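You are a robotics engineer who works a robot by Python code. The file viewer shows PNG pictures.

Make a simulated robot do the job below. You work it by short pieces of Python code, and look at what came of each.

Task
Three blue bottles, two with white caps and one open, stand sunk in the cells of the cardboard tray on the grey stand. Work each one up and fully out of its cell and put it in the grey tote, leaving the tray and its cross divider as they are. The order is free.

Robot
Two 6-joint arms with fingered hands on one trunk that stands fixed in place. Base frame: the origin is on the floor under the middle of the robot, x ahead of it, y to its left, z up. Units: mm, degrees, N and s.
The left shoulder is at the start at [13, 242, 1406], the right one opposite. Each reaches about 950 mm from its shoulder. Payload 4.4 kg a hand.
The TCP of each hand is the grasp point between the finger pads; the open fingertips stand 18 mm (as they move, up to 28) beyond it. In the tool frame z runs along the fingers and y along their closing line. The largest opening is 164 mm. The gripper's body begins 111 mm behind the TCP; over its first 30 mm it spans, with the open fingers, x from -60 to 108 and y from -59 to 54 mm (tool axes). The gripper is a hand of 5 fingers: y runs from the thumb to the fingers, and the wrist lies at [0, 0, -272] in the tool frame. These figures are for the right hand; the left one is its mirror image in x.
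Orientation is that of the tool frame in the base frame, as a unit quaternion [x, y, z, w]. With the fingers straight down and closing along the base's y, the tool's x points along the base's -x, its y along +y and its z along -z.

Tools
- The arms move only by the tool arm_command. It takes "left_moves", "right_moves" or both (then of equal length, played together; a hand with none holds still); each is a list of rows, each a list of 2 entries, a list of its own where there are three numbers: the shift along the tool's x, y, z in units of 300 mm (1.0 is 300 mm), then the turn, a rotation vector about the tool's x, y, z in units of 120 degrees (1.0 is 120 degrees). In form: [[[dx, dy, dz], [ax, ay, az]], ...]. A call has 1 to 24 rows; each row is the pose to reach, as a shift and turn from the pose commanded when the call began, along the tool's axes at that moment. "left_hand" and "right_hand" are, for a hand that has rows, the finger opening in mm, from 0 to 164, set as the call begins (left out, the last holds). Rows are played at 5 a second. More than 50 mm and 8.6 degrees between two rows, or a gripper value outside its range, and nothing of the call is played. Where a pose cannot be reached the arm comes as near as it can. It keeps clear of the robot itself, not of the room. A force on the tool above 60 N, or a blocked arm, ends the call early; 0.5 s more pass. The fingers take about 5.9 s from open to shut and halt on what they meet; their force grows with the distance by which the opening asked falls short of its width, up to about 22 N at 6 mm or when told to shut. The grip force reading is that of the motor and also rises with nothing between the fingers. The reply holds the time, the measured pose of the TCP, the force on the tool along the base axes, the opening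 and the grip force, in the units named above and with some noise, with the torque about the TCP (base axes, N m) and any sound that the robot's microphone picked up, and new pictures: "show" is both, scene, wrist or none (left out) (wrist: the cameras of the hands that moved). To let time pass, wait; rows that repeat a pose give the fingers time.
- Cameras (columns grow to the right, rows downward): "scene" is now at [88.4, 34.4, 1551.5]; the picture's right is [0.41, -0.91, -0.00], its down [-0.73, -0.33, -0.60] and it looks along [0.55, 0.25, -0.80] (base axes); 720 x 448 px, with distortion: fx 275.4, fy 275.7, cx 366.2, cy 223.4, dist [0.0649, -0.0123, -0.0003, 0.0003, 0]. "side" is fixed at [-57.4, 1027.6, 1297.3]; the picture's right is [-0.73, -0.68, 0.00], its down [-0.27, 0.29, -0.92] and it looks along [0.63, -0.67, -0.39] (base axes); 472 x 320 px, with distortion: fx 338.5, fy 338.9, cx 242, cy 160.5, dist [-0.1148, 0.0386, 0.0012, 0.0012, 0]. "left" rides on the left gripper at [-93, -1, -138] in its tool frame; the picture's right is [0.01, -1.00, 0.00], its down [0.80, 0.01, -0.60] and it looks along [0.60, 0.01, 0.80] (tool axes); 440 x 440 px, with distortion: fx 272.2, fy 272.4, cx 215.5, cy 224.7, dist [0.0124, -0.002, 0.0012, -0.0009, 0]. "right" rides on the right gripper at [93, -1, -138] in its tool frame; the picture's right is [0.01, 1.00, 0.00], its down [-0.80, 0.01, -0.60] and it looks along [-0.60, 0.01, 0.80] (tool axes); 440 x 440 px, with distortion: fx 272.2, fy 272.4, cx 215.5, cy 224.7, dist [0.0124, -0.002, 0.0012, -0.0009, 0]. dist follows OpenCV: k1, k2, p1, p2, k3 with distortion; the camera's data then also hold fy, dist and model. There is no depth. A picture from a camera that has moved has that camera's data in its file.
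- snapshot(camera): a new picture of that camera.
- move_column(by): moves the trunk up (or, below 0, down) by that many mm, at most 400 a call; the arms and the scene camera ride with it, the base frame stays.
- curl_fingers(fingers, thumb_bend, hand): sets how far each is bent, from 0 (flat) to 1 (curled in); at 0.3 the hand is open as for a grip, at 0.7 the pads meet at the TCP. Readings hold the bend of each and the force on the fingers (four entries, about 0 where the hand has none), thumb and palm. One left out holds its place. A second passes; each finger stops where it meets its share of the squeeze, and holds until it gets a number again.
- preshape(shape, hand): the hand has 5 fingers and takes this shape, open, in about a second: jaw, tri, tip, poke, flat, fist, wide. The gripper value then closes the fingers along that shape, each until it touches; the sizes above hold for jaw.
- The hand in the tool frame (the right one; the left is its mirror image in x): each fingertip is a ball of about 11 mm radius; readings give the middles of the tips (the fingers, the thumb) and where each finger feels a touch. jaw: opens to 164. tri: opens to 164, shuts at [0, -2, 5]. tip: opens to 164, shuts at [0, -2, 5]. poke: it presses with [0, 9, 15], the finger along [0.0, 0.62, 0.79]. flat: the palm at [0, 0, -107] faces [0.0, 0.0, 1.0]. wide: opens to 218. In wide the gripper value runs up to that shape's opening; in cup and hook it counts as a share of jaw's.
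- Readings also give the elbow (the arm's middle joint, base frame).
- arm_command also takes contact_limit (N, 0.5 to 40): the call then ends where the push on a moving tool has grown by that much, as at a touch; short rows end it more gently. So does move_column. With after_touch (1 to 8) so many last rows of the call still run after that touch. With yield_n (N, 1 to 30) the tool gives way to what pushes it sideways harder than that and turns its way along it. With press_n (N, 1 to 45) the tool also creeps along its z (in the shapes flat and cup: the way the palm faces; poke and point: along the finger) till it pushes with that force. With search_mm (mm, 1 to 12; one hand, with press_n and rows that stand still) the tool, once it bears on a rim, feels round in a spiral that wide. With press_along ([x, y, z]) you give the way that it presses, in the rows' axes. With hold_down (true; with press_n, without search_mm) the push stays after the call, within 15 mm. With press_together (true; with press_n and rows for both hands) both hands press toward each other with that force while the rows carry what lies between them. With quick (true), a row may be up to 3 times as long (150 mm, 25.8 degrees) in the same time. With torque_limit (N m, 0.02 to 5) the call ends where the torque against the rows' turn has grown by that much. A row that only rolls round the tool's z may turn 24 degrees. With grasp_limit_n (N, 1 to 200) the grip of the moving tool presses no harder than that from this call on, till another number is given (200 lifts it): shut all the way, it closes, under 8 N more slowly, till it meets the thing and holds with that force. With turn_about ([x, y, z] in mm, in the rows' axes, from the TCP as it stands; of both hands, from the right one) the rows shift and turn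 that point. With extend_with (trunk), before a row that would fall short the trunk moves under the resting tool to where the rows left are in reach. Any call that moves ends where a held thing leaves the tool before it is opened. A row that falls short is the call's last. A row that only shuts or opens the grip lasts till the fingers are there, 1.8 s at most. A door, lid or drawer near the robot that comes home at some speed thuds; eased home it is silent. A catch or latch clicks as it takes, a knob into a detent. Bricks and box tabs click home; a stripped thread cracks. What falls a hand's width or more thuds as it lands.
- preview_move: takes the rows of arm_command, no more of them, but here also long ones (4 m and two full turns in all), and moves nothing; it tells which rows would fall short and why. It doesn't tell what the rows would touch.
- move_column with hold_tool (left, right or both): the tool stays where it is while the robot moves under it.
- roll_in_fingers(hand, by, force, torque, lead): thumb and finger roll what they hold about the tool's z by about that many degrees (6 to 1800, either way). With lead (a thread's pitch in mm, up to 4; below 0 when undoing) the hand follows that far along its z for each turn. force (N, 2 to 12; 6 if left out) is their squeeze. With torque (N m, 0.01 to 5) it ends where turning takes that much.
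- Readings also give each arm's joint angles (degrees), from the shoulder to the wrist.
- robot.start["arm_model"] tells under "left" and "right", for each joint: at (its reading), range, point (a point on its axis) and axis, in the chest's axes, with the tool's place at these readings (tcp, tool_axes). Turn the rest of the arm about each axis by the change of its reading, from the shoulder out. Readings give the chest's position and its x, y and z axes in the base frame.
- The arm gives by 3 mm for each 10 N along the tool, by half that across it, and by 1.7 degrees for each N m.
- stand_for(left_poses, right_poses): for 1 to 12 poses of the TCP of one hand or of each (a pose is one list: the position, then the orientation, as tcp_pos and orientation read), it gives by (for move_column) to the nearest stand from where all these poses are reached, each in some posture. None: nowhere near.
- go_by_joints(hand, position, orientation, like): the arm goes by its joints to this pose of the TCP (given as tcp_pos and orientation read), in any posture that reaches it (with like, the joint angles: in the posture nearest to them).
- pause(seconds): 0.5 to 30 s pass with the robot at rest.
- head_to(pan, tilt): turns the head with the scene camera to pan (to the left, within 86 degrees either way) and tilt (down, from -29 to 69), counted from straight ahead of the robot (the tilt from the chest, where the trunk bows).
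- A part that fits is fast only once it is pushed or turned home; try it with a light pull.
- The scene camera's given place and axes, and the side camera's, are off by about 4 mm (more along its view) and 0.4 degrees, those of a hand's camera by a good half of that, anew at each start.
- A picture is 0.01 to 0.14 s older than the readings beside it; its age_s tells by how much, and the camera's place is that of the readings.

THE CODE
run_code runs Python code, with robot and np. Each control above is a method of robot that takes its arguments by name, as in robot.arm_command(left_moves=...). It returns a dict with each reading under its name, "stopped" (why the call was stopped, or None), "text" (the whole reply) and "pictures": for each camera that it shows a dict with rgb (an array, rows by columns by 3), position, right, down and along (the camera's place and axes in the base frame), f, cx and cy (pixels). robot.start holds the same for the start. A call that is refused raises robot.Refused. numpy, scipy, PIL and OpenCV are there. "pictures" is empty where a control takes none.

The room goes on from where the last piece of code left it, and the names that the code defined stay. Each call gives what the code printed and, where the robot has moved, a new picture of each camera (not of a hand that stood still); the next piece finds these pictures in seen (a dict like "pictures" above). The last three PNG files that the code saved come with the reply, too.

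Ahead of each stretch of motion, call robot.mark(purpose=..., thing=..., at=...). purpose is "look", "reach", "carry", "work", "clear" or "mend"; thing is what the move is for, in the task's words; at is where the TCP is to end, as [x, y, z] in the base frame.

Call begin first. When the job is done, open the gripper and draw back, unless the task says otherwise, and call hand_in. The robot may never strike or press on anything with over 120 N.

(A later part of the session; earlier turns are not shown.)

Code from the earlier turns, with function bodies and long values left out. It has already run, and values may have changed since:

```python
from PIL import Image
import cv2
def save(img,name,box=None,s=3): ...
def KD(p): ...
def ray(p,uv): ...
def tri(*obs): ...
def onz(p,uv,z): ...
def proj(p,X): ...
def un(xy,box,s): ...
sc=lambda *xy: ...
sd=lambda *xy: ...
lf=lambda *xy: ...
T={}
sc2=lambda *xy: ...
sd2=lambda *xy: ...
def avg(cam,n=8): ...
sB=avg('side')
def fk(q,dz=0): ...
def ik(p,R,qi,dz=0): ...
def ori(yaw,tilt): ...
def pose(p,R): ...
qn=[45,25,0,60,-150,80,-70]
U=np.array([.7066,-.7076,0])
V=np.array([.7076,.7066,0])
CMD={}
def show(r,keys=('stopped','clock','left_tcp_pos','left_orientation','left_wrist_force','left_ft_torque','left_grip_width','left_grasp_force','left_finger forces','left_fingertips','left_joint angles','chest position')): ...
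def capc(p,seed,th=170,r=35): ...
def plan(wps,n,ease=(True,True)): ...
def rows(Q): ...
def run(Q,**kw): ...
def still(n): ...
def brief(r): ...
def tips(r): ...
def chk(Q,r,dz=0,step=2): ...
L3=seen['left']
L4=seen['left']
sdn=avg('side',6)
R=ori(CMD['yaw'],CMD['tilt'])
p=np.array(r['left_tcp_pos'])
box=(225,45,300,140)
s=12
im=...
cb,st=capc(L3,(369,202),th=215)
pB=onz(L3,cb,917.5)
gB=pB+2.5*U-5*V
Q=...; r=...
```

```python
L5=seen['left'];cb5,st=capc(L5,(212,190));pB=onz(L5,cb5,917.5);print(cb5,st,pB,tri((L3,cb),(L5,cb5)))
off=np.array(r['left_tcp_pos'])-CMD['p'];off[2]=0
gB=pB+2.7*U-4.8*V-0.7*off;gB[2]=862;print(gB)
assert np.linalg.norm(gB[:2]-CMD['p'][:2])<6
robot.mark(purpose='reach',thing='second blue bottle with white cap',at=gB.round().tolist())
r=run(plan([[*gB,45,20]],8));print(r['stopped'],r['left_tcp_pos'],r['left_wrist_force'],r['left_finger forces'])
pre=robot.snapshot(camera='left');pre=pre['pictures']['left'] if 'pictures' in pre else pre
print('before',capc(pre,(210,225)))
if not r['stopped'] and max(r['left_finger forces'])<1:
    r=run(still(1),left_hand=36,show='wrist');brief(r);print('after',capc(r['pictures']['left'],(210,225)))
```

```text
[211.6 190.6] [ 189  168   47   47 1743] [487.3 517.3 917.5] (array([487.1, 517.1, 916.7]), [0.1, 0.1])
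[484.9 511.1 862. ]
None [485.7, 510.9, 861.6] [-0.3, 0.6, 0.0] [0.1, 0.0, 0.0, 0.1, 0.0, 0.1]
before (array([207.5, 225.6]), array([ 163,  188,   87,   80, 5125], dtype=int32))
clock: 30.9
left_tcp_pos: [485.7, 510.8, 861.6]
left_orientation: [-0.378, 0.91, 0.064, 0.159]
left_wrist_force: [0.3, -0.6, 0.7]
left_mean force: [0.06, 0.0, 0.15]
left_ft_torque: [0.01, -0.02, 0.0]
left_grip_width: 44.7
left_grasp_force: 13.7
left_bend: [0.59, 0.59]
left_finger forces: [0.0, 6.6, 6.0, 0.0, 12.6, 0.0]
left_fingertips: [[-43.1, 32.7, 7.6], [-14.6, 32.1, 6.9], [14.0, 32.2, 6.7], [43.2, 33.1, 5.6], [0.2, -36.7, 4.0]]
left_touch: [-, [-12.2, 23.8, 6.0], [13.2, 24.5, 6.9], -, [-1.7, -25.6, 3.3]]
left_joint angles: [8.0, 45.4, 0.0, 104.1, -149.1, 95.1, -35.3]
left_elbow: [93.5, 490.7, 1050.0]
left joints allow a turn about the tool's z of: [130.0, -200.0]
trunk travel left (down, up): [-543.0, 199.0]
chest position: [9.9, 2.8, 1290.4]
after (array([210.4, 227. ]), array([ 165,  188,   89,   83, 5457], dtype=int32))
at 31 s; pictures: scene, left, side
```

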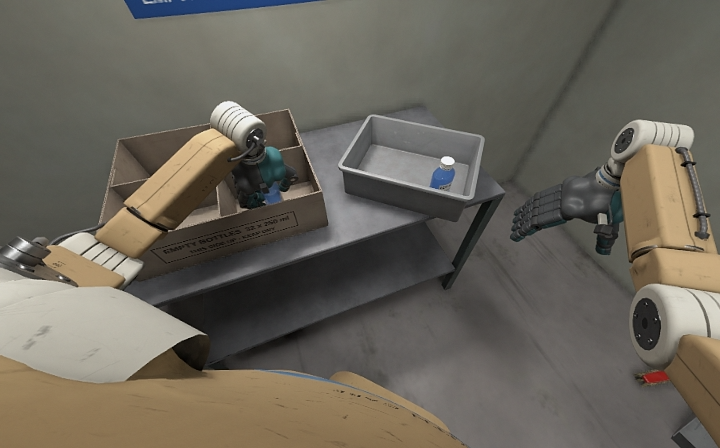

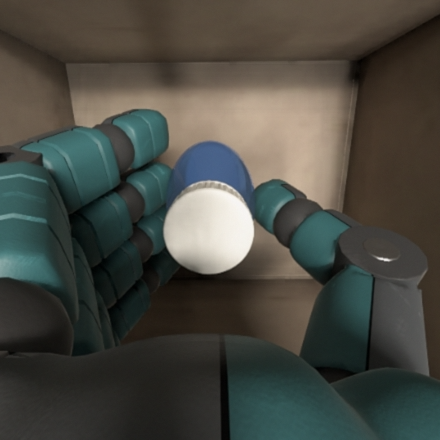

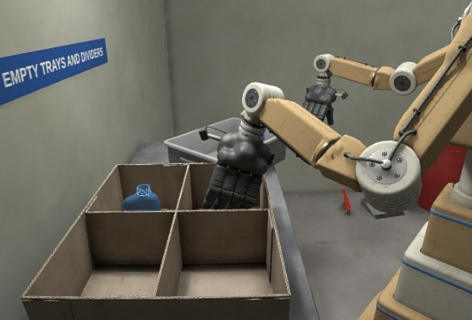

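```python
def handpts(w):
    o=[]
    def cap(a,b,r0,r1):
        for s in np.linspace(0,1,7): o.append([*(np.array(a)*(1-s)+np.array(b)*s),r0+(r1-r0)*s])
    k=(w-44)*.2
    cap((0,-(w/2+14),3),(0,-71-k,-58),12,16);cap((0,-71-k,-58),(0,-45,-110),16,16)
    for x in(-43,-14,14,43):
        cap((x,w/2+11,7),(x,67+k,-55),13,16);cap((x,67+k,-55),(x,38,-110),16,16)
    return np.array(o)
def botpts(x,y,yaw,a=35,b=25.5):
    th=np.linspace(0,2*np.pi,24,endpoint=False);o=[];c_,s_=np.cos(np.radians(yaw)),np.sin(np.radians(yaw))
    for z,aa,bb in [(z,a,b) for z in range(815,876,10)]+[(887,a*.8,b*.88),(897,18,18),(907,18,18),(917,18,18)]:
        u_,v_=aa*np.cos(th),bb*np.sin(th);o.append(np.c_[x+c_*u_-s_*v_,y+s_*u_+c_*v_,np.full(24,z)])
    return np.vstack(o)
cn=np.array([[645,358],[912,378],[937,8],[670,-10],[645,358]],float)
wall=np.array([[*(cn[i]*(1-s)+cn[i+1]*s),z] for i in range(4) for s in np.linspace(0,1,60) for z in(830,850,870,887)])
def clr(p,yaw,w,obs,t=20):
    H=handpts(w);X=H[:,:3]@ori(yaw,t).T+p
    return round(float((np.linalg.norm(X[:,None]-obs[None],axis=2)-H[:,3:]).min()))
print('A at',onz(seen['scene'],capc(seen['scene'],(448,161),th=200)[0],917))
oA=botpts(747,76,-41)
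for x,y,yw in [(750,175,-40),(750,175,-30),(745,170,-40),(740,165,-42),(760,175,-35),(740,170,-36)]:
    p=np.array([x,y,862]);q,e=ik(p,ori(yw,20),qn,-115);print('B',x,y,yw,clr(p,yw,72,oA),clr(p,yw,72,wall),q,round(e,1))
oB=botpts(742,166,-38)
for x,y,yw in [(750,265,-10),(750,265,-20),(750,262,-30),(745,260,-38),(740,262,-30),(770,265,-10),(775,270,-5)]:
    p=np.array([x,y,850]);q,e=ik(p,ori(yw,20),qn,-115);print('C',x,y,yw,clr(p,yw,62,oB),clr(p,yw,62,wall),q,round(e,1))
```

```text
A at [746.8  76.2 917. ]
B 750 175 -40 22 21 [  57.7   12.     0.    35.9 -154.    75.8 -126.1] 0.0
B 750 175 -30 13 28 [  55.1   10.6    0.    41.6 -158.6   76.7 -113.8] 0.0
B 745 170 -40 19 17 [  56.2   11.4    0.    39.1 -154.7   77.3 -125. ] 0.0
B 740 165 -42 19 12 [  55.4   11.2    0.    40.9 -154.5   78.4 -126.5] 0.0
B 760 175 -35 14 33 [  59.8   11.5    0.    32.  -155.5   73.  -121.3] 0.0
B 740 170 -36 18 15 [  53.7   10.8    0.    44.3 -156.8   78.8 -119.6] 0.0
C 750 265 -10 -1 2 [  51.    15.6    0.    44.9 -161.3   75.4  -97.3] 0.0
C 750 265 -20 4 -4 [  52.1   17.     0.    42.  -156.4   74.8 -109.3] 0.0
C 750 262 -30 10 -4 [  54.3   18.     0.    37.  -152.    74.2 -121.5] 0.0
C 745 260 -38 18 -3 [  55.2   18.7    0.    34.7 -149.    74.9 -130.9] 0.0
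C 740 262 -30 15 -5 [  51.3   18.     0.    43.  -152.3   76.8 -120.1] 0.0
C 770 265 -10 -4 3 [  57.4   15.7    0.    32.3 -160.4   69.5  -99.5] 0.0
C 775 270 -5 -2 2 [  59.1   15.4    0.    29.  -162.2   67.7  -94.4] 0.0
at 31 s; pictures: none, as the robot has not moved
```

```python
from scipy.spatial import cKDTree
def cl2(p,yaw,w,tree,t=20):
    H=HP[w];X=H[:,:3]@ori(yaw,t).T+p
    return float((tree.query(X)[0]-H[:,3]).min())
HP={w:handpts(w) for w in(68,56)}
tw=cKDTree(wall);tA=cKDTree(oA)
def cands(w,t,ys):
    o=[]
    for yw in range(-65,1,8):
      for y in ys:
        q=qn
        for x in range(715,815,10):
            p=np.array([x,y,862]);c_=min(cl2(p,yw,w,tw,t),cl2(p,yw,w,tA,t))
            if c_<10: continue
            q,e=ik(p,ori(yw,t),qn,-115)
            if e<.5 and q[3]>22 and q[4]>-161 and q[6]>-168: o.append((x,y,yw,t,c_))
    return o
CB=cands(68,20,range(140,281,10));CC=cands(56,20,range(160,281,10))
res=[]
for b in CB:
    tb=cKDTree(botpts(b[0]+2,b[1]-3,b[2]));ab=tA.query(tb.data)[0].min()
    for c_ in CC:
        if np.hypot(b[0]-c_[0],b[1]-c_[1])<65: continue
        h=cl2(np.array([c_[0],c_[1],862]),c_[2],56,tb,c_[3])
        if h<10: continue
        bp=botpts(c_[0]+2,c_[1]-3,c_[2],48,19)[:24];bc=min(tb.query(bp)[0].min(),tA.query(bp)[0].min())
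        res.append((round(min(b[4],c_[4],h,ab,bc),1),b[:3],c_[:4],round(b[4]),round(c_[4]),round(h),round(ab),round(bc)))
res.sort(reverse=True)
for x in res[:14]: print(x)
```

```text
(14.6, (755, 170, -41), (715, 240, -17, 20), 17, 15, 16, 35, 18)
(14.0, (765, 180, -33), (725, 250, -17, 20), 17, 14, 16, 49, 19)
(14.0, (755, 170, -41), (725, 250, -17, 20), 17, 14, 14, 35, 28)
(13.5, (755, 170, -41), (725, 240, -25, 20), 17, 16, 14, 35, 14)
(13.3, (775, 190, -25), (715, 250, -17, 20), 21, 13, 30, 62, 14)
(13.3, (765, 180, -33), (715, 250, -17, 20), 17, 13, 25, 49, 20)
(13.3, (755, 180, -33), (715, 250, -17, 20), 20, 13, 16, 46, 19)
(13.3, (755, 180, -41), (715, 250, -17, 20), 26, 13, 16, 45, 18)
(13.3, (755, 170, -41), (715, 250, -17, 20), 17, 13, 22, 35, 28)
(13.3, (745, 170, -33), (715, 250, -17, 20), 14, 13, 15, 34, 29)
(13.3, (745, 170, -41), (715, 250, -17, 20), 17, 13, 14, 33, 28)
(13.2, (745, 170, -49), (715, 250, -17, 20), 13, 13, 14, 32, 26)
(12.9, (755, 180, -25), (715, 250, -17, 20), 13, 13, 16, 47, 20)
(12.9, (755, 170, -41), (745, 250, -49, 20), 17, 13, 23, 35, 17)
at 31 s; pictures: none, as the robot has not moved
```

```python
g=CMD['p'].copy()
Q=plan([[*g[:2],930,45,20],[*(g+10*U+5*V)[:2],995,44,20],[*(g+60*U+20*V)[:2],1040,37,20],[640,375,1045,10,20],[735,225,1025,-24,20],[763,179,975,-34,20],[765,175,930,-35,20],[765,175,872,-35,20]],24)
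chk(Q,r,-115,3);print(np.linalg.norm(np.diff(Q[:,:3],axis=0),axis=1).max(),abs(np.diff(Q[:,3])).max())
pv=robot.preview_move(left_moves=rows(Q))['text'];print(pv)
if pv.startswith('every row'):
    robot.mark(purpose='carry',thing='second blue bottle with white cap, into the grey tote',at=[765,175,862])
    r=run(Q);print(r['stopped'],r['left_tcp_pos'],r['left_wrist_force'],r['left_finger forces'])
    if not r['stopped']:
        r=run(plan([[765,175,857,-35,20]],6,ease=(False,True)),contact_limit=2.5);brief(r)
```

```text
2 [484.9 511.1 906.6  45.   20. ] [  10.8   48.8    0.   105.3 -145.2   99.3  -34. ] 0.0
5 [ 499.7  505.8 1004.1   43.5   20. ] [  19.6   56.7    0.   107.5 -135.   107.8  -31.3] 0.0
8 [ 574.5  453.8 1042.8   29.4   20. ] [  33.9   45.9    0.    98.6 -142.5  113.2  -49.5] 0.0
11 [ 643.6  370.3 1045.     8.9   20. ] [  43.3   33.8    0.    88.7 -149.5  111.2  -71. ] 0.0
14 [ 700.6  282.6 1037.6  -11.2   20. ] [  51.5   24.2    0.    75.5 -153.   105.7  -90.6] 0.0
17 [ 749.9  200.8 1009.4  -29.3   20. ] [  60.3   16.8    0.    55.3 -154.2   95.4 -109.2] 0.0
20 [765.  175.  916.5 -35.   20. ] [  61.2   12.8    0.    38.3 -155.2   80.5 -119. ] 0.0
23 [765. 175. 872. -35.  20.] [  61.5   11.8    0.    30.1 -155.1   73.  -121.6] 0.0
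39.33574124071631 7.0703044008028595
every row is in reach
left fingertips at the last pose, as now bent (base frame): [[819.0, 178.0, 880.0], [797.0, 193.0, 870.0], [775.0, 208.0, 860.0], [753.0, 224.0, 851.0], [745.0, 144.0, 869.0]]
None [764.6, 176.2, 871.5] [0.2, -0.4, -0.4] [0.0, 6.8, 6.3, 0.0, 13.1, 0.0]
clock: 37.9
left_tcp_pos: [764.1, 175.2, 861.5]
left_orientation: [0.295, 0.94, -0.051, 0.163]
left_wrist_force: [-0.3, -0.1, 0.4]
left_ft_torque: [0.02, 0.0, -0.01]
left_grip_width: 44.4
left_grasp_force: 13.8
left_bend: [0.6, 0.59]
left_finger forces: [0.0, 6.8, 6.3, 0.0, 13.2, 0.1]
left_fingertips: [[-43.1, 32.7, 7.6], [-14.6, 32.1, 6.9], [14.0, 32.2, 6.7], [42.4, 33.9, 6.3], [0.2, -36.7, 4.0]]
left_touch: [-, [-13.2, 23.7, 6.2], [12.8, 23.6, 7.0], -, [-0.7, -24.4, 2.7]]
left_joint angles: [57.8, 11.6, 0.0, 38.1, -156.3, 76.1, -119.8]
left_elbow: [353.7, 255.4, 1130.8]
left joints allow a turn about the tool's z of: [50.0, -290.0]
trunk travel left (down, up): [-543.0, 199.0]
chest position: [13.7, -0.9, 1288.9]
stopped in row 6 (left hand): the force on the tool changed by as much as was asked; the commanded pose now lies on the row's line, as far along as the tool got
at 38 s; pictures: scene, left, side
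```

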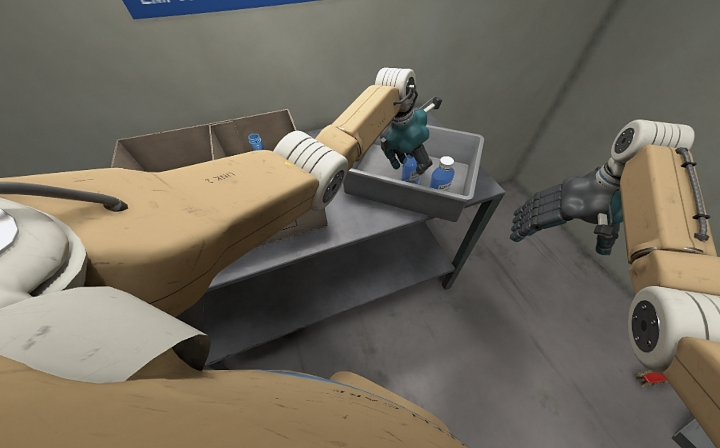

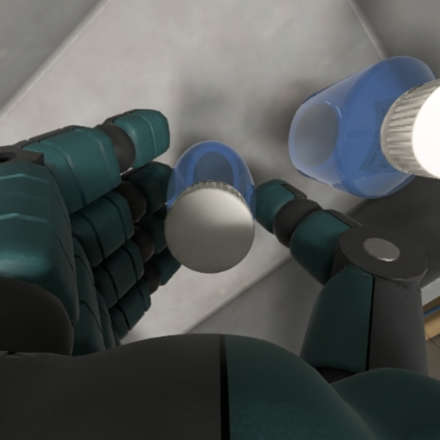

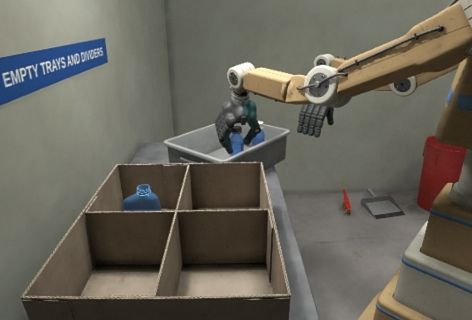

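```python
CMD.update(p=np.array([765,175,861.5]),yaw=-35.,tilt=20.)
print('C base',onz(L3,(332,35.2),770),[onz(L3,un(a,(280,0),5),770) for a in((278,33),(245,322),(198,205),(322,160))])
robot.mark(purpose='clear',thing='second blue bottle with white cap',at=[765,175,975])
r=run(still(1),left_hand=68);print(r['stopped'],r['left_grip_width'],r['left_finger forces'])
r=run(plan([[765,175,935,-35,20],[763,185,975,-33,20]],6,ease=(True,False)));print(r['stopped'],r['left_tcp_pos'])
if not r['stopped']:
    Q=plan([[748,260,1000,-19,20],[690,470,1000,18,20],[640,632,982,42,20],[630,655,960,45,20]],16)
    pv=robot.preview_move(left_moves=rows(Q))['text'];print(pv)
    if pv.startswith('every row'):
        robot.mark(purpose='reach',thing='open blue bottle',at=[630,655,860])
        r=run(Q);brief(r)
```

```text
C base [627.1 660.5 770. ] [array([650.6, 683.5, 770. ]), array([602.2, 636.5, 770. ]), array([611., 668., 770.]), array([641. , 652.1, 770. ])]
None 66.2 [0.1, 0.0, 0.0, 0.0, 0.0, 0.0]
None [763.0, 184.9, 974.0]
every row is in reach
left fingertips at the last pose, as now bent (base frame): [[628.0, 717.0, 967.0], [609.0, 698.0, 958.0], [590.0, 679.0, 948.0], [571.0, 660.0, 938.0], [664.0, 622.0, 957.0]]
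clock: 45.2
left_tcp_pos: [628.8, 656.5, 958.5]
left_orientation: [-0.377, 0.91, 0.068, 0.158]
left_wrist_force: [0.0, 0.6, 0.0]
left_ft_torque: [0.01, -0.07, 0.01]
left_grip_width: 66.3
left_grasp_force: 0.1
left_bend: [0.54, 0.54]
left_finger forces: [0.0, 0.1, 0.0, 0.0, 0.0, 0.1]
left_fingertips: [[-43.6, 44.9, 7.0], [-14.6, 44.5, 6.9], [14.1, 45.2, 6.8], [42.7, 45.3, 6.5], [-0.1, -47.9, 2.7]]
left_joint angles: [40.2, 51.1, 0.0, 57.0, -147.3, 87.9, -60.1]
left_elbow: [246.6, 490.6, 1156.6]
left joints allow a turn about the tool's z of: [110.0, -230.0]
trunk travel left (down, up): [-543.0, 199.0]
chest position: [13.5, 2.7, 1288.9]
at 45 s; pictures: scene, left, side
```

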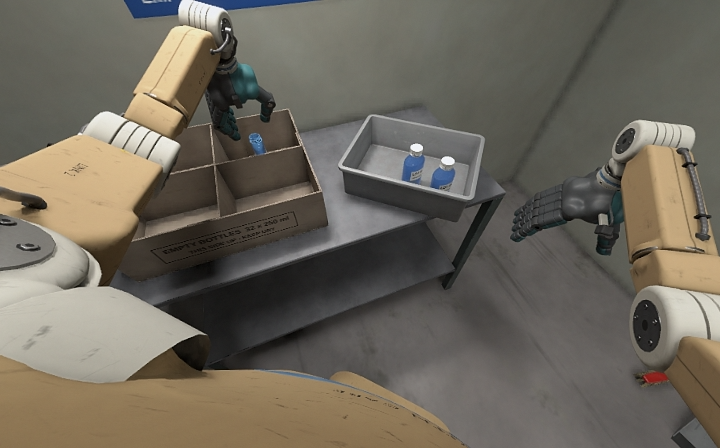

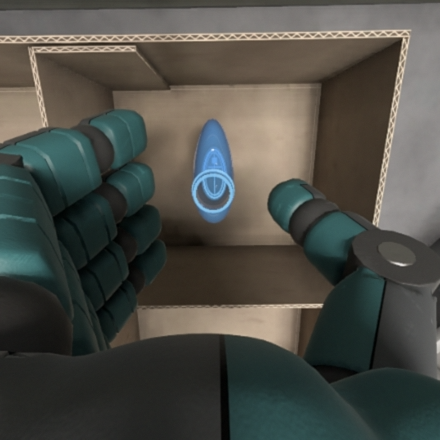

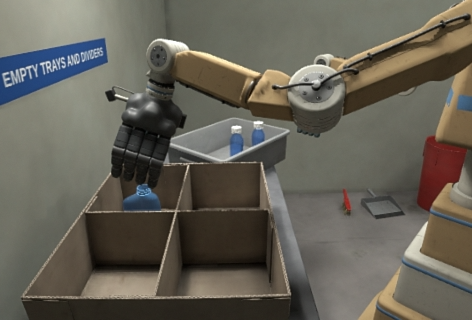

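```python
L6=avg('left',6)
save(L6['rgb'],'a.png',(164,110,264,230),9)
for z in (909,): print('neck',onz(L6,(214,192),z),np.linalg.norm(onz(L6,(192,192),z)-onz(L6,(235,192),z)))
for z in (840,865): print(z,onz(L6,(212,119),z),onz(L6,(214,222.5),z),np.linalg.norm(onz(L6,(194,168),z)-onz(L6,(233,168),z)))
print(L6['position'])
print('B at',onz(seen['scene'],capc(seen['scene'],(416,147),th=200)[0],917))
```

```text
neck [629.3 658.3 909. ] 33.86678261114152
840 [669.4 701.3 840. ] [596.1 627.1 840. ] 39.65314895955583
865 [668.4 699.6 865. ] [601.6 632.1 865. ] 36.13155491341418
[ 658.5  683.  1121.5]
B at [767.7 173.6 917. ]
at 45 s; pictures: a.png
```

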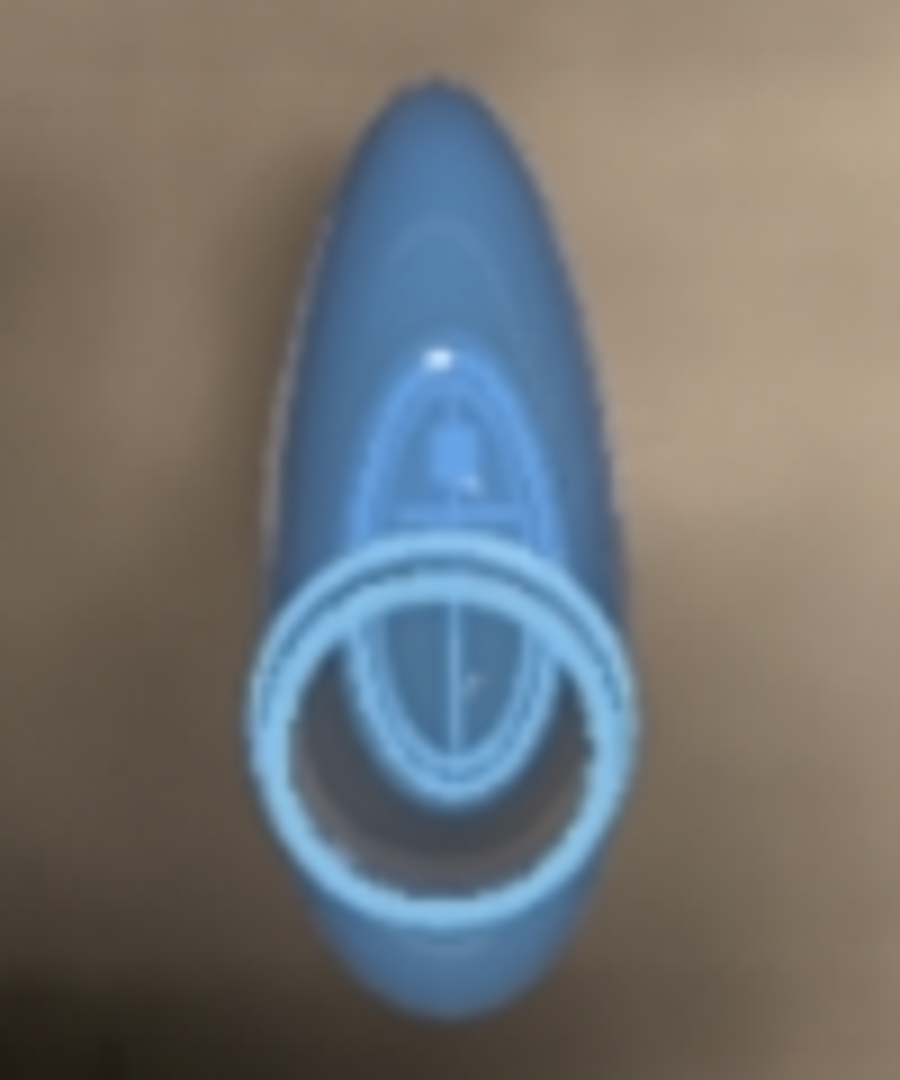

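```python
off=np.array(r['left_tcp_pos'])-CMD['p'];off[2]=0
gC=np.array([632.8,662.8,0])+2.2*U-4.8*V-0.5*off;gC[2]=858;print(gC)
robot.mark(purpose='reach',thing='open blue bottle',at=gC.round().tolist())
r=run(plan([[*gC,45,20]],8));print(r['stopped'],r['left_tcp_pos'],r['left_wrist_force'],r['left_finger forces'])
pre=avg('left',2)
if not r['stopped'] and max(r['left_finger forces'])<1:
    r=run(still(1),left_hand=24,grasp_limit_n=12,show='wrist');brief(r)
    save(np.hstack([pre['rgb'][90:310,130:300],r['pictures']['left']['rgb'][90:310,130:300]]),'a.png',None,3)
```

```text
[631.6 657.1 858. ]
None [630.0, 657.7, 856.5] [-0.7, -0.3, -0.1] [0.0, 0.0, 0.0, 0.0, 0.0, 0.0]
clock: 49.1
left_tcp_pos: [630.0, 657.7, 858.3]
left_orientation: [-0.377, 0.91, 0.067, 0.159]
left_wrist_force: [-0.1, 0.0, -1.0]
left_mean force: [0.05, -0.04, -0.22]
left_ft_torque: [0.0, 0.0, 0.02]
left_grip_width: 30.3
left_grasp_force: 12.1
left_bend: [0.63, 0.62]
left_finger forces: [0.1, 3.3, 7.5, 0.0, 10.8, 0.1]
left_fingertips: [[-43.0, 25.2, 6.8], [-14.3, 24.9, 6.4], [13.6, 24.7, 7.4], [43.3, 24.8, 7.4], [0.3, -29.4, 3.3]]
left_touch: [-, [-12.1, 15.0, 6.0], [11.9, 15.8, 6.7], -, [1.9, -18.5, 2.5]]
left_joint angles: [38.6, 45.0, 0.0, 45.9, -151.3, 74.9, -62.7]
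left_elbow: [251.1, 464.8, 1125.0]
left joints allow a turn about the tool's z of: [100.0, -230.0]
trunk travel left (down, up): [-543.0, 199.0]
chest position: [13.4, 2.6, 1288.9]
at 49 s; pictures: scene, left, side, a.png
```

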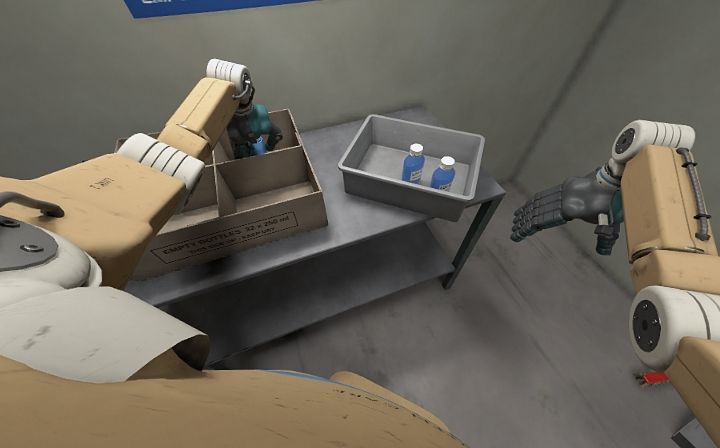

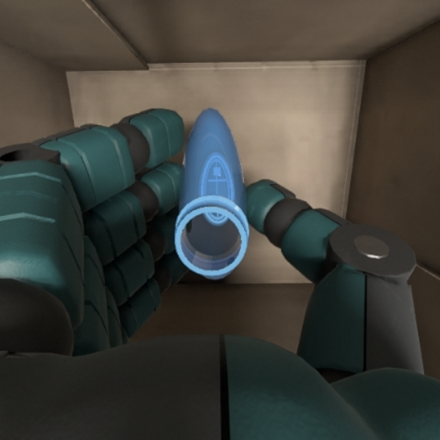

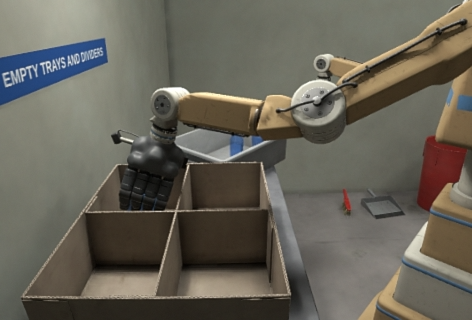

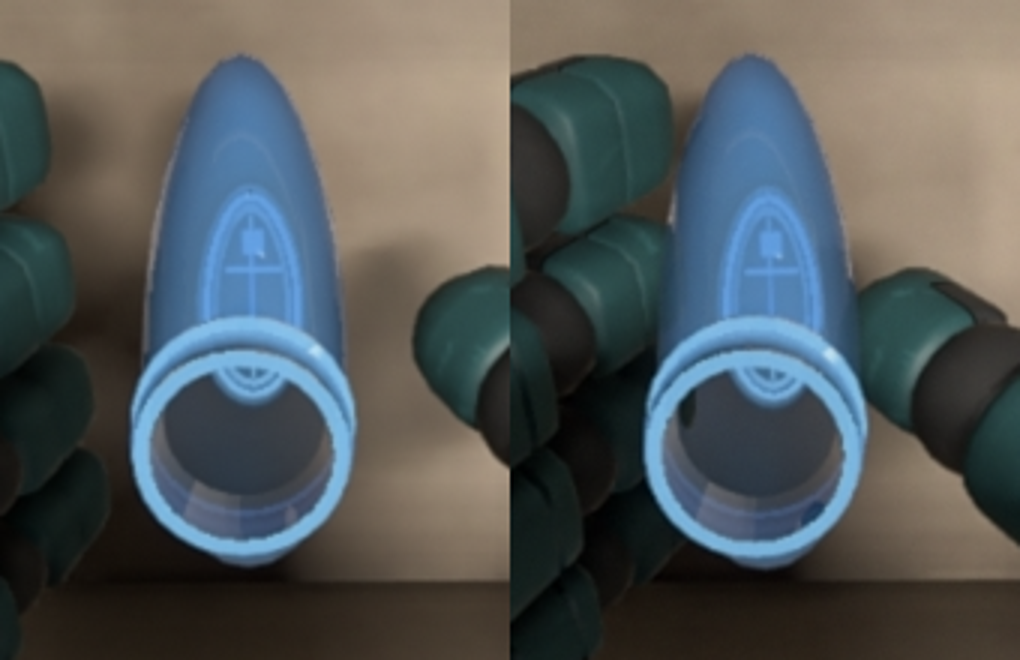

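```python
tb=cKDTree(botpts(767,173,-35));best=[]
for x in range(712,750,4):
  for y in range(236,262,3):
    for yw in range(-50,-8,4):
        p=np.array([x,y,858]);a=cl2(p,yw,56,tw);b=cl2(p,yw,56,tb);c_=tb.query(botpts(x+3,y-3,yw,49,19)[:24])[0].min()
        best.append((round(min(a,b,c_),1),x,y,yw,round(a),round(b),round(c_)))
best.sort(reverse=True)
for b in best[:40]:
    q,e=ik(np.array([b[1],b[2],858]),ori(b[3],20),qn,-115)
    if e<.5 and q[4]>-160: break
print(b,q);_,x,y,yw=b[:4]
g=CMD['p'].copy()
Q=plan([[*g[:2],930,45,20],[*(g+10*U)[:2],990,44,20],[*(g+55*U-25*V)[:2],1035,37,20],[690,450,1040,14,20],[x-3,y+50,1015,yw+9,20],[x,y+4,970,yw+1,20],[x,y,925,yw,20],[x,y,868,yw,20]],24)
chk(Q,r,-115,3)
pv=robot.preview_move(left_moves=rows(Q))['text'];print(pv)
if pv.startswith('every row') and b[0]>10:
    robot.mark(purpose='carry',thing='open blue bottle, into the grey tote',at=[x,y,858])
    r=run(Q);print(r['stopped'],r['left_tcp_pos'],r['left_wrist_force'],r['left_finger forces'])
    if not r['stopped']:
        r=run(plan([[x,y,853,yw,20]],6,ease=(False,True)),contact_limit=2.5);brief(r)
```

```text
(np.float64(16.6), 724, 245, -18, 17, 17, 17) [  45.9   14.9    0.    56.5 -159.6   81.9 -102.9]
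2 [631.6 657.1 900.6  45.   20. ] [  41.6   46.2    0.    45.1 -151.3   78.3  -63.6] 0.0
5 [639.5 648.5 994.6  43.8  20. ] [  46.1   50.     0.    51.7 -149.7   89.2  -63.4] 0.0
8 [ 661.8  566.3 1037.3   31.9   20. ] [  47.5   47.     0.    62.7 -148.6   97.5  -67.2] 0.0
11 [ 686.7  464.6 1040.    16.2   20. ] [  48.8   39.5    0.    69.1 -149.5  100.9  -74.9] 0.0
14 [ 709.8  362.5 1032.     1.3   20. ] [  51.4   30.3    0.    70.  -152.5  101.8  -84.1] 0.0
17 [ 722.8  270.2 1000.   -13.2   20. ] [  52.2   21.4    0.    67.8 -155.5   99.1  -94.6] 0.0
20 [724.  245.  910.5 -18.   20. ] [  47.7   16.5    0.    62.1 -158.4   89.  -101. ] 0.0
23 [724. 245. 868. -18.  20.] [  46.1   15.2    0.    57.8 -159.4   83.3 -102.6] 0.0
every row is in reach
left fingertips at the last pose, as now bent (base frame): [[772.0, 256.0, 875.0], [746.0, 264.0, 866.0], [721.0, 272.0, 856.0], [695.0, 281.0, 846.0], [715.0, 216.0, 865.0]]
None [722.6, 245.6, 868.2] [-0.5, -0.3, -0.6] [0.0, 3.2, 7.6, 0.0, 10.8, 0.0]
clock: 56.0
left_tcp_pos: [724.1, 243.0, 855.9]
left_orientation: [0.153, 0.973, -0.028, 0.171]
left_wrist_force: [0.8, 0.2, 0.7]
left_ft_torque: [0.0, -0.01, 0.01]
left_grip_width: 30.2
left_grasp_force: 11.8
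left_bend: [0.63, 0.62]
left_finger forces: [0.1, 3.2, 7.6, 0.1, 11.1, 0.1]
left_fingertips: [[-43.0, 25.2, 6.8], [-14.3, 24.9, 6.4], [13.6, 24.7, 7.4], [43.3, 24.8, 7.4], [0.3, -29.4, 3.3]]
left_touch: [-, [-12.9, 15.0, 6.3], [12.6, 15.8, 6.8], -, [1.6, -19.0, 3.4]]
left_joint angles: [43.9, 15.1, 0.0, 61.9, -159.6, 84.2, -101.9]
left_elbow: [304.0, 294.0, 1066.2]
left joints allow a turn about the tool's z of: [70.0, -270.0]
trunk travel left (down, up): [-543.0, 199.0]
chest position: [13.6, 1.5, 1289.9]
stopped in row 6 (left hand): the force on the tool changed by as much as was asked; the commanded pose now lies on the row's line, as far along as the tool got
at 56 s; pictures: scene, left, side
```

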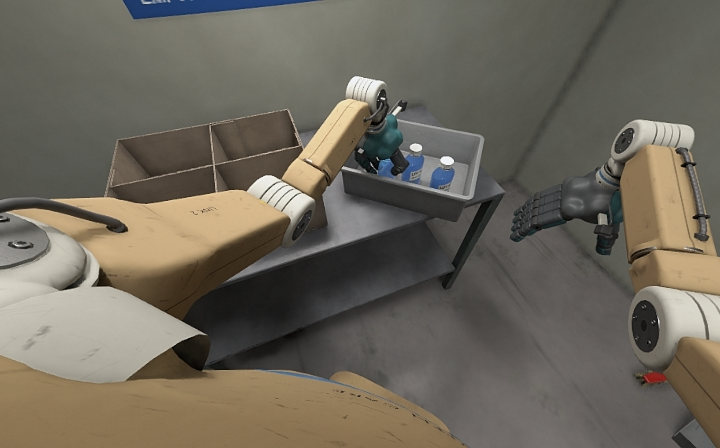

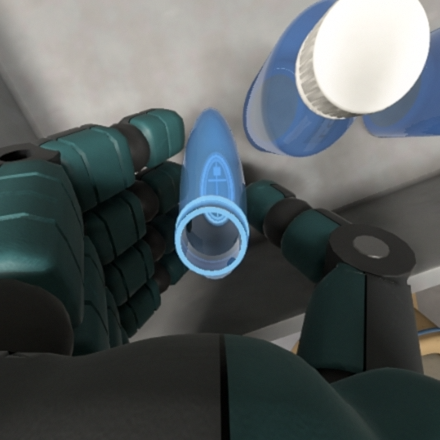

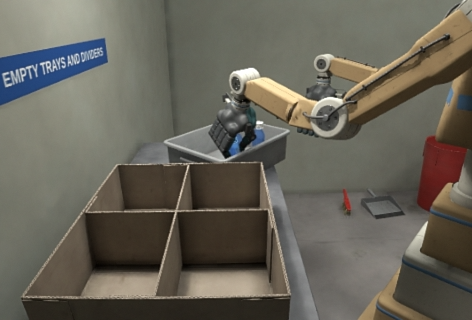

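```python
CMD.update(p=np.array([724,245,856.]),yaw=-18.,tilt=20.)
robot.mark(purpose='clear',thing='open blue bottle',at=[620,290,1060])
r=run(still(1),left_hand=60);brief(r)
```

```text
clock: 58.1
left_tcp_pos: [723.5, 245.0, 856.1]
left_orientation: [0.153, 0.973, -0.028, 0.171]
left_wrist_force: [0.2, 0.4, 0.0]
left_mean force: [0.01, -0.06, 0.3]
left_ft_torque: [-0.04, -0.03, 0.02]
left_grip_width: 58.4
left_grasp_force: 0.1
left_bend: [0.55, 0.56]
left_finger forces: [0.0, 0.1, 0.0, 0.0, 0.0, 0.1]
left_fingertips: [[-42.5, 41.2, 7.0], [-13.7, 40.7, 6.1], [13.5, 40.9, 7.1], [43.7, 41.4, 7.3], [-0.8, -44.1, 2.6]]
left_joint angles: [44.0, 15.1, 0.0, 61.7, -159.5, 84.0, -102.0]
left_elbow: [304.0, 294.0, 1066.2]
left joints allow a turn about the tool's z of: [70.0, -270.0]
trunk travel left (down, up): [-543.0, 199.0]
chest position: [13.7, 1.6, 1289.9]
at 58 s; pictures: scene, left, side
```

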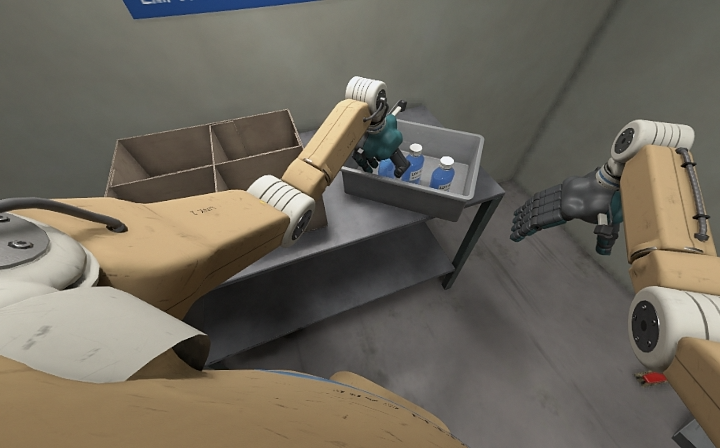

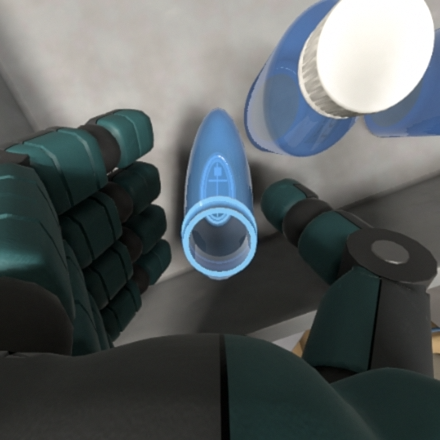

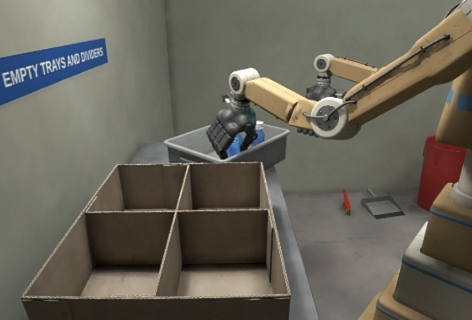

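```python
Q=plan([[723.5,243.5,890,-18,20],[723.5,243.5,950,-18,20],[708,252,1000,-16,20],[620,310,1040,-4,20]],12)
pv=robot.preview_move(left_moves=rows(Q))['text'];print(pv)
if pv.startswith('every row'):
    robot.mark(purpose='clear',thing='open blue bottle and grey tote',at=[620,310,1040])
    r=run(Q);brief(r)
e1=avg('side',4);e2=avg('scene',4)
save(e2['rgb'],'a.png',(320,95,510,235),6)
save(np.vstack([e1['rgb'][100:320,0:320],(e1['rgb'][100:320,0:320]//2+sB['rgb'][100:320,0:320]//2)]),'b.png',None,3)
```

```text
every row is in reach
left fingertips at the last pose, as now bent (base frame): [[665.0, 348.0, 1047.0], [638.0, 350.0, 1037.0], [612.0, 352.0, 1028.0], [585.0, 354.0, 1018.0], [618.0, 266.0, 1036.0]]
clock: 61.0
left_tcp_pos: [619.2, 310.8, 1041.1]
left_orientation: [0.033, 0.984, -0.007, 0.173]
left_wrist_force: [0.1, -0.1, 1.0]
left_ft_torque: [0.0, 0.01, -0.02]
left_grip_width: 58.5
left_grasp_force: 0.0
left_bend: [0.55, 0.56]
left_finger forces: [0.1, 0.0, 0.0, 0.1, 0.1, 0.0]
left_fingertips: [[-42.5, 41.2, 7.0], [-13.7, 40.7, 6.1], [13.5, 40.9, 7.1], [43.7, 41.4, 7.3], [-0.8, -44.1, 2.6]]
left_joint angles: [40.5, 30.5, 0.0, 99.6, -146.2, 115.7, -76.0]
left_elbow: [279.9, 389.9, 1087.3]
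left joints allow a turn about the tool's z of: [90.0, -250.0]
trunk travel left (down, up): [-543.0, 199.0]
chest position: [13.0, 1.4, 1290.6]
at 61 s; pictures: scene, left, side, a.png, b.png
```

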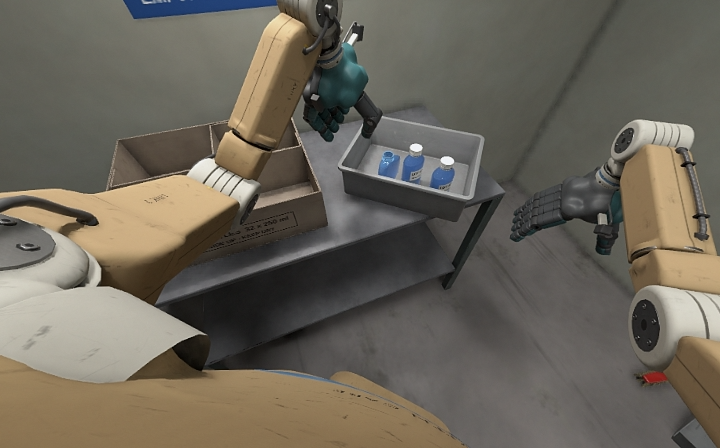

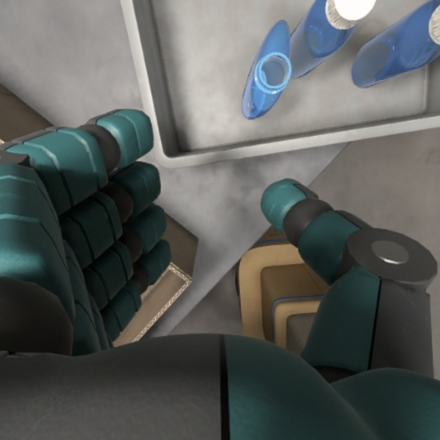

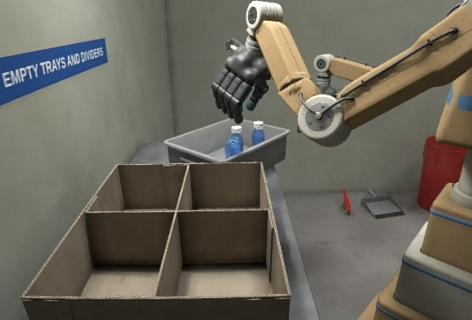

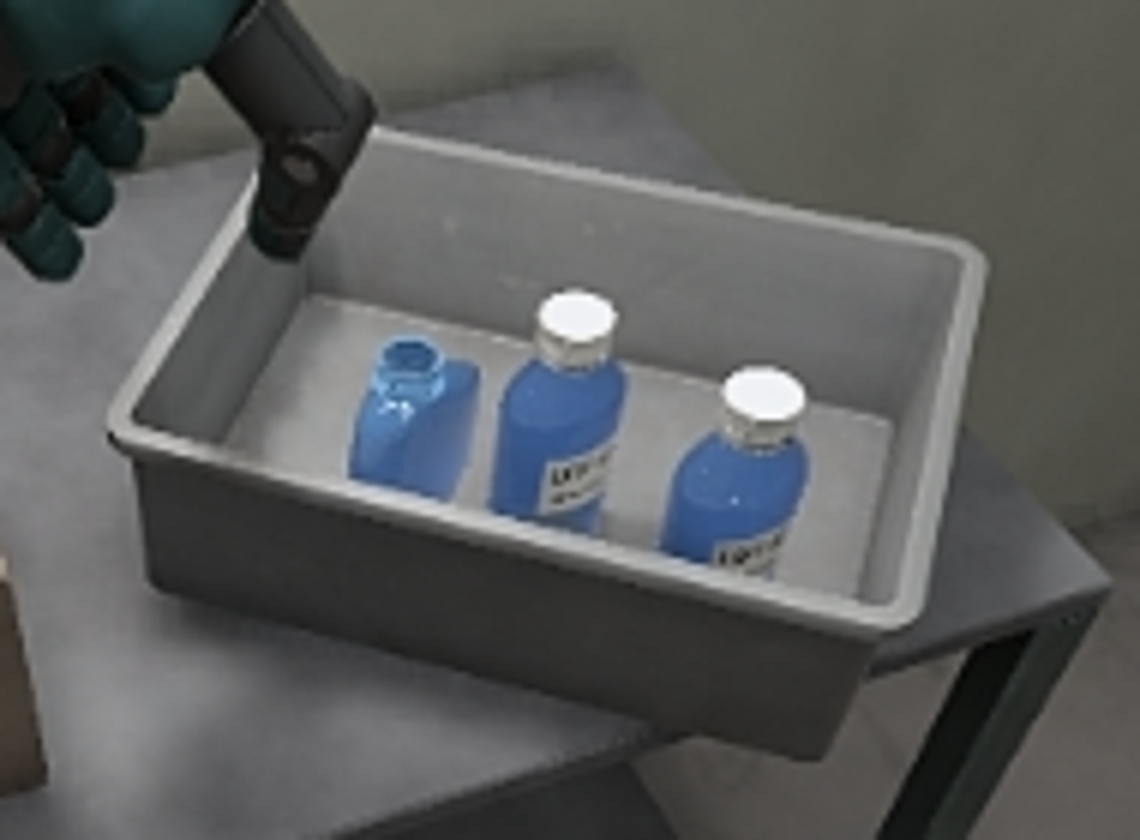

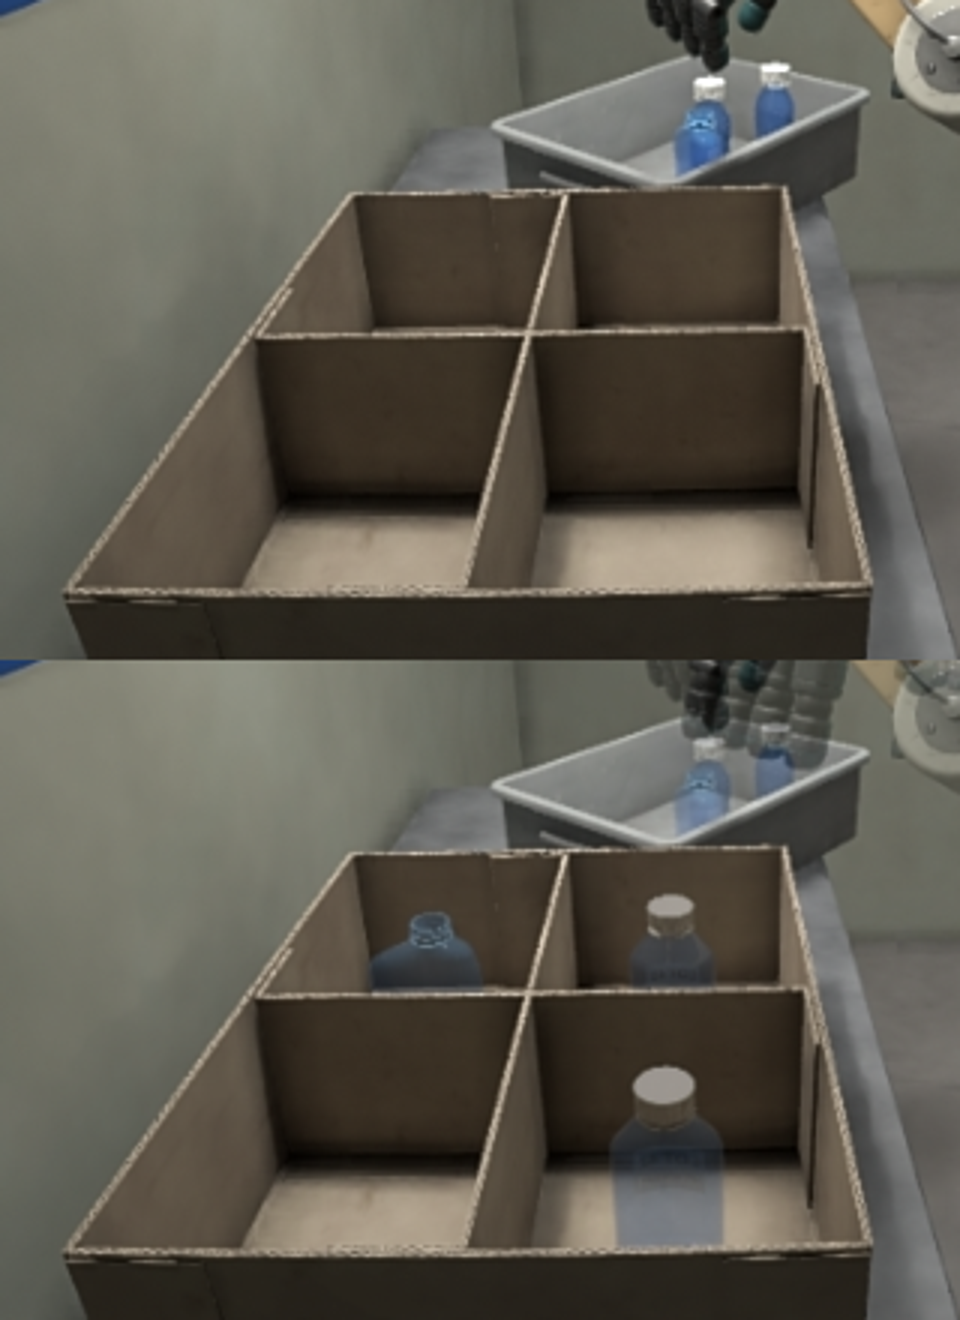

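Request:
hand_in()

```text
Handed in.
```

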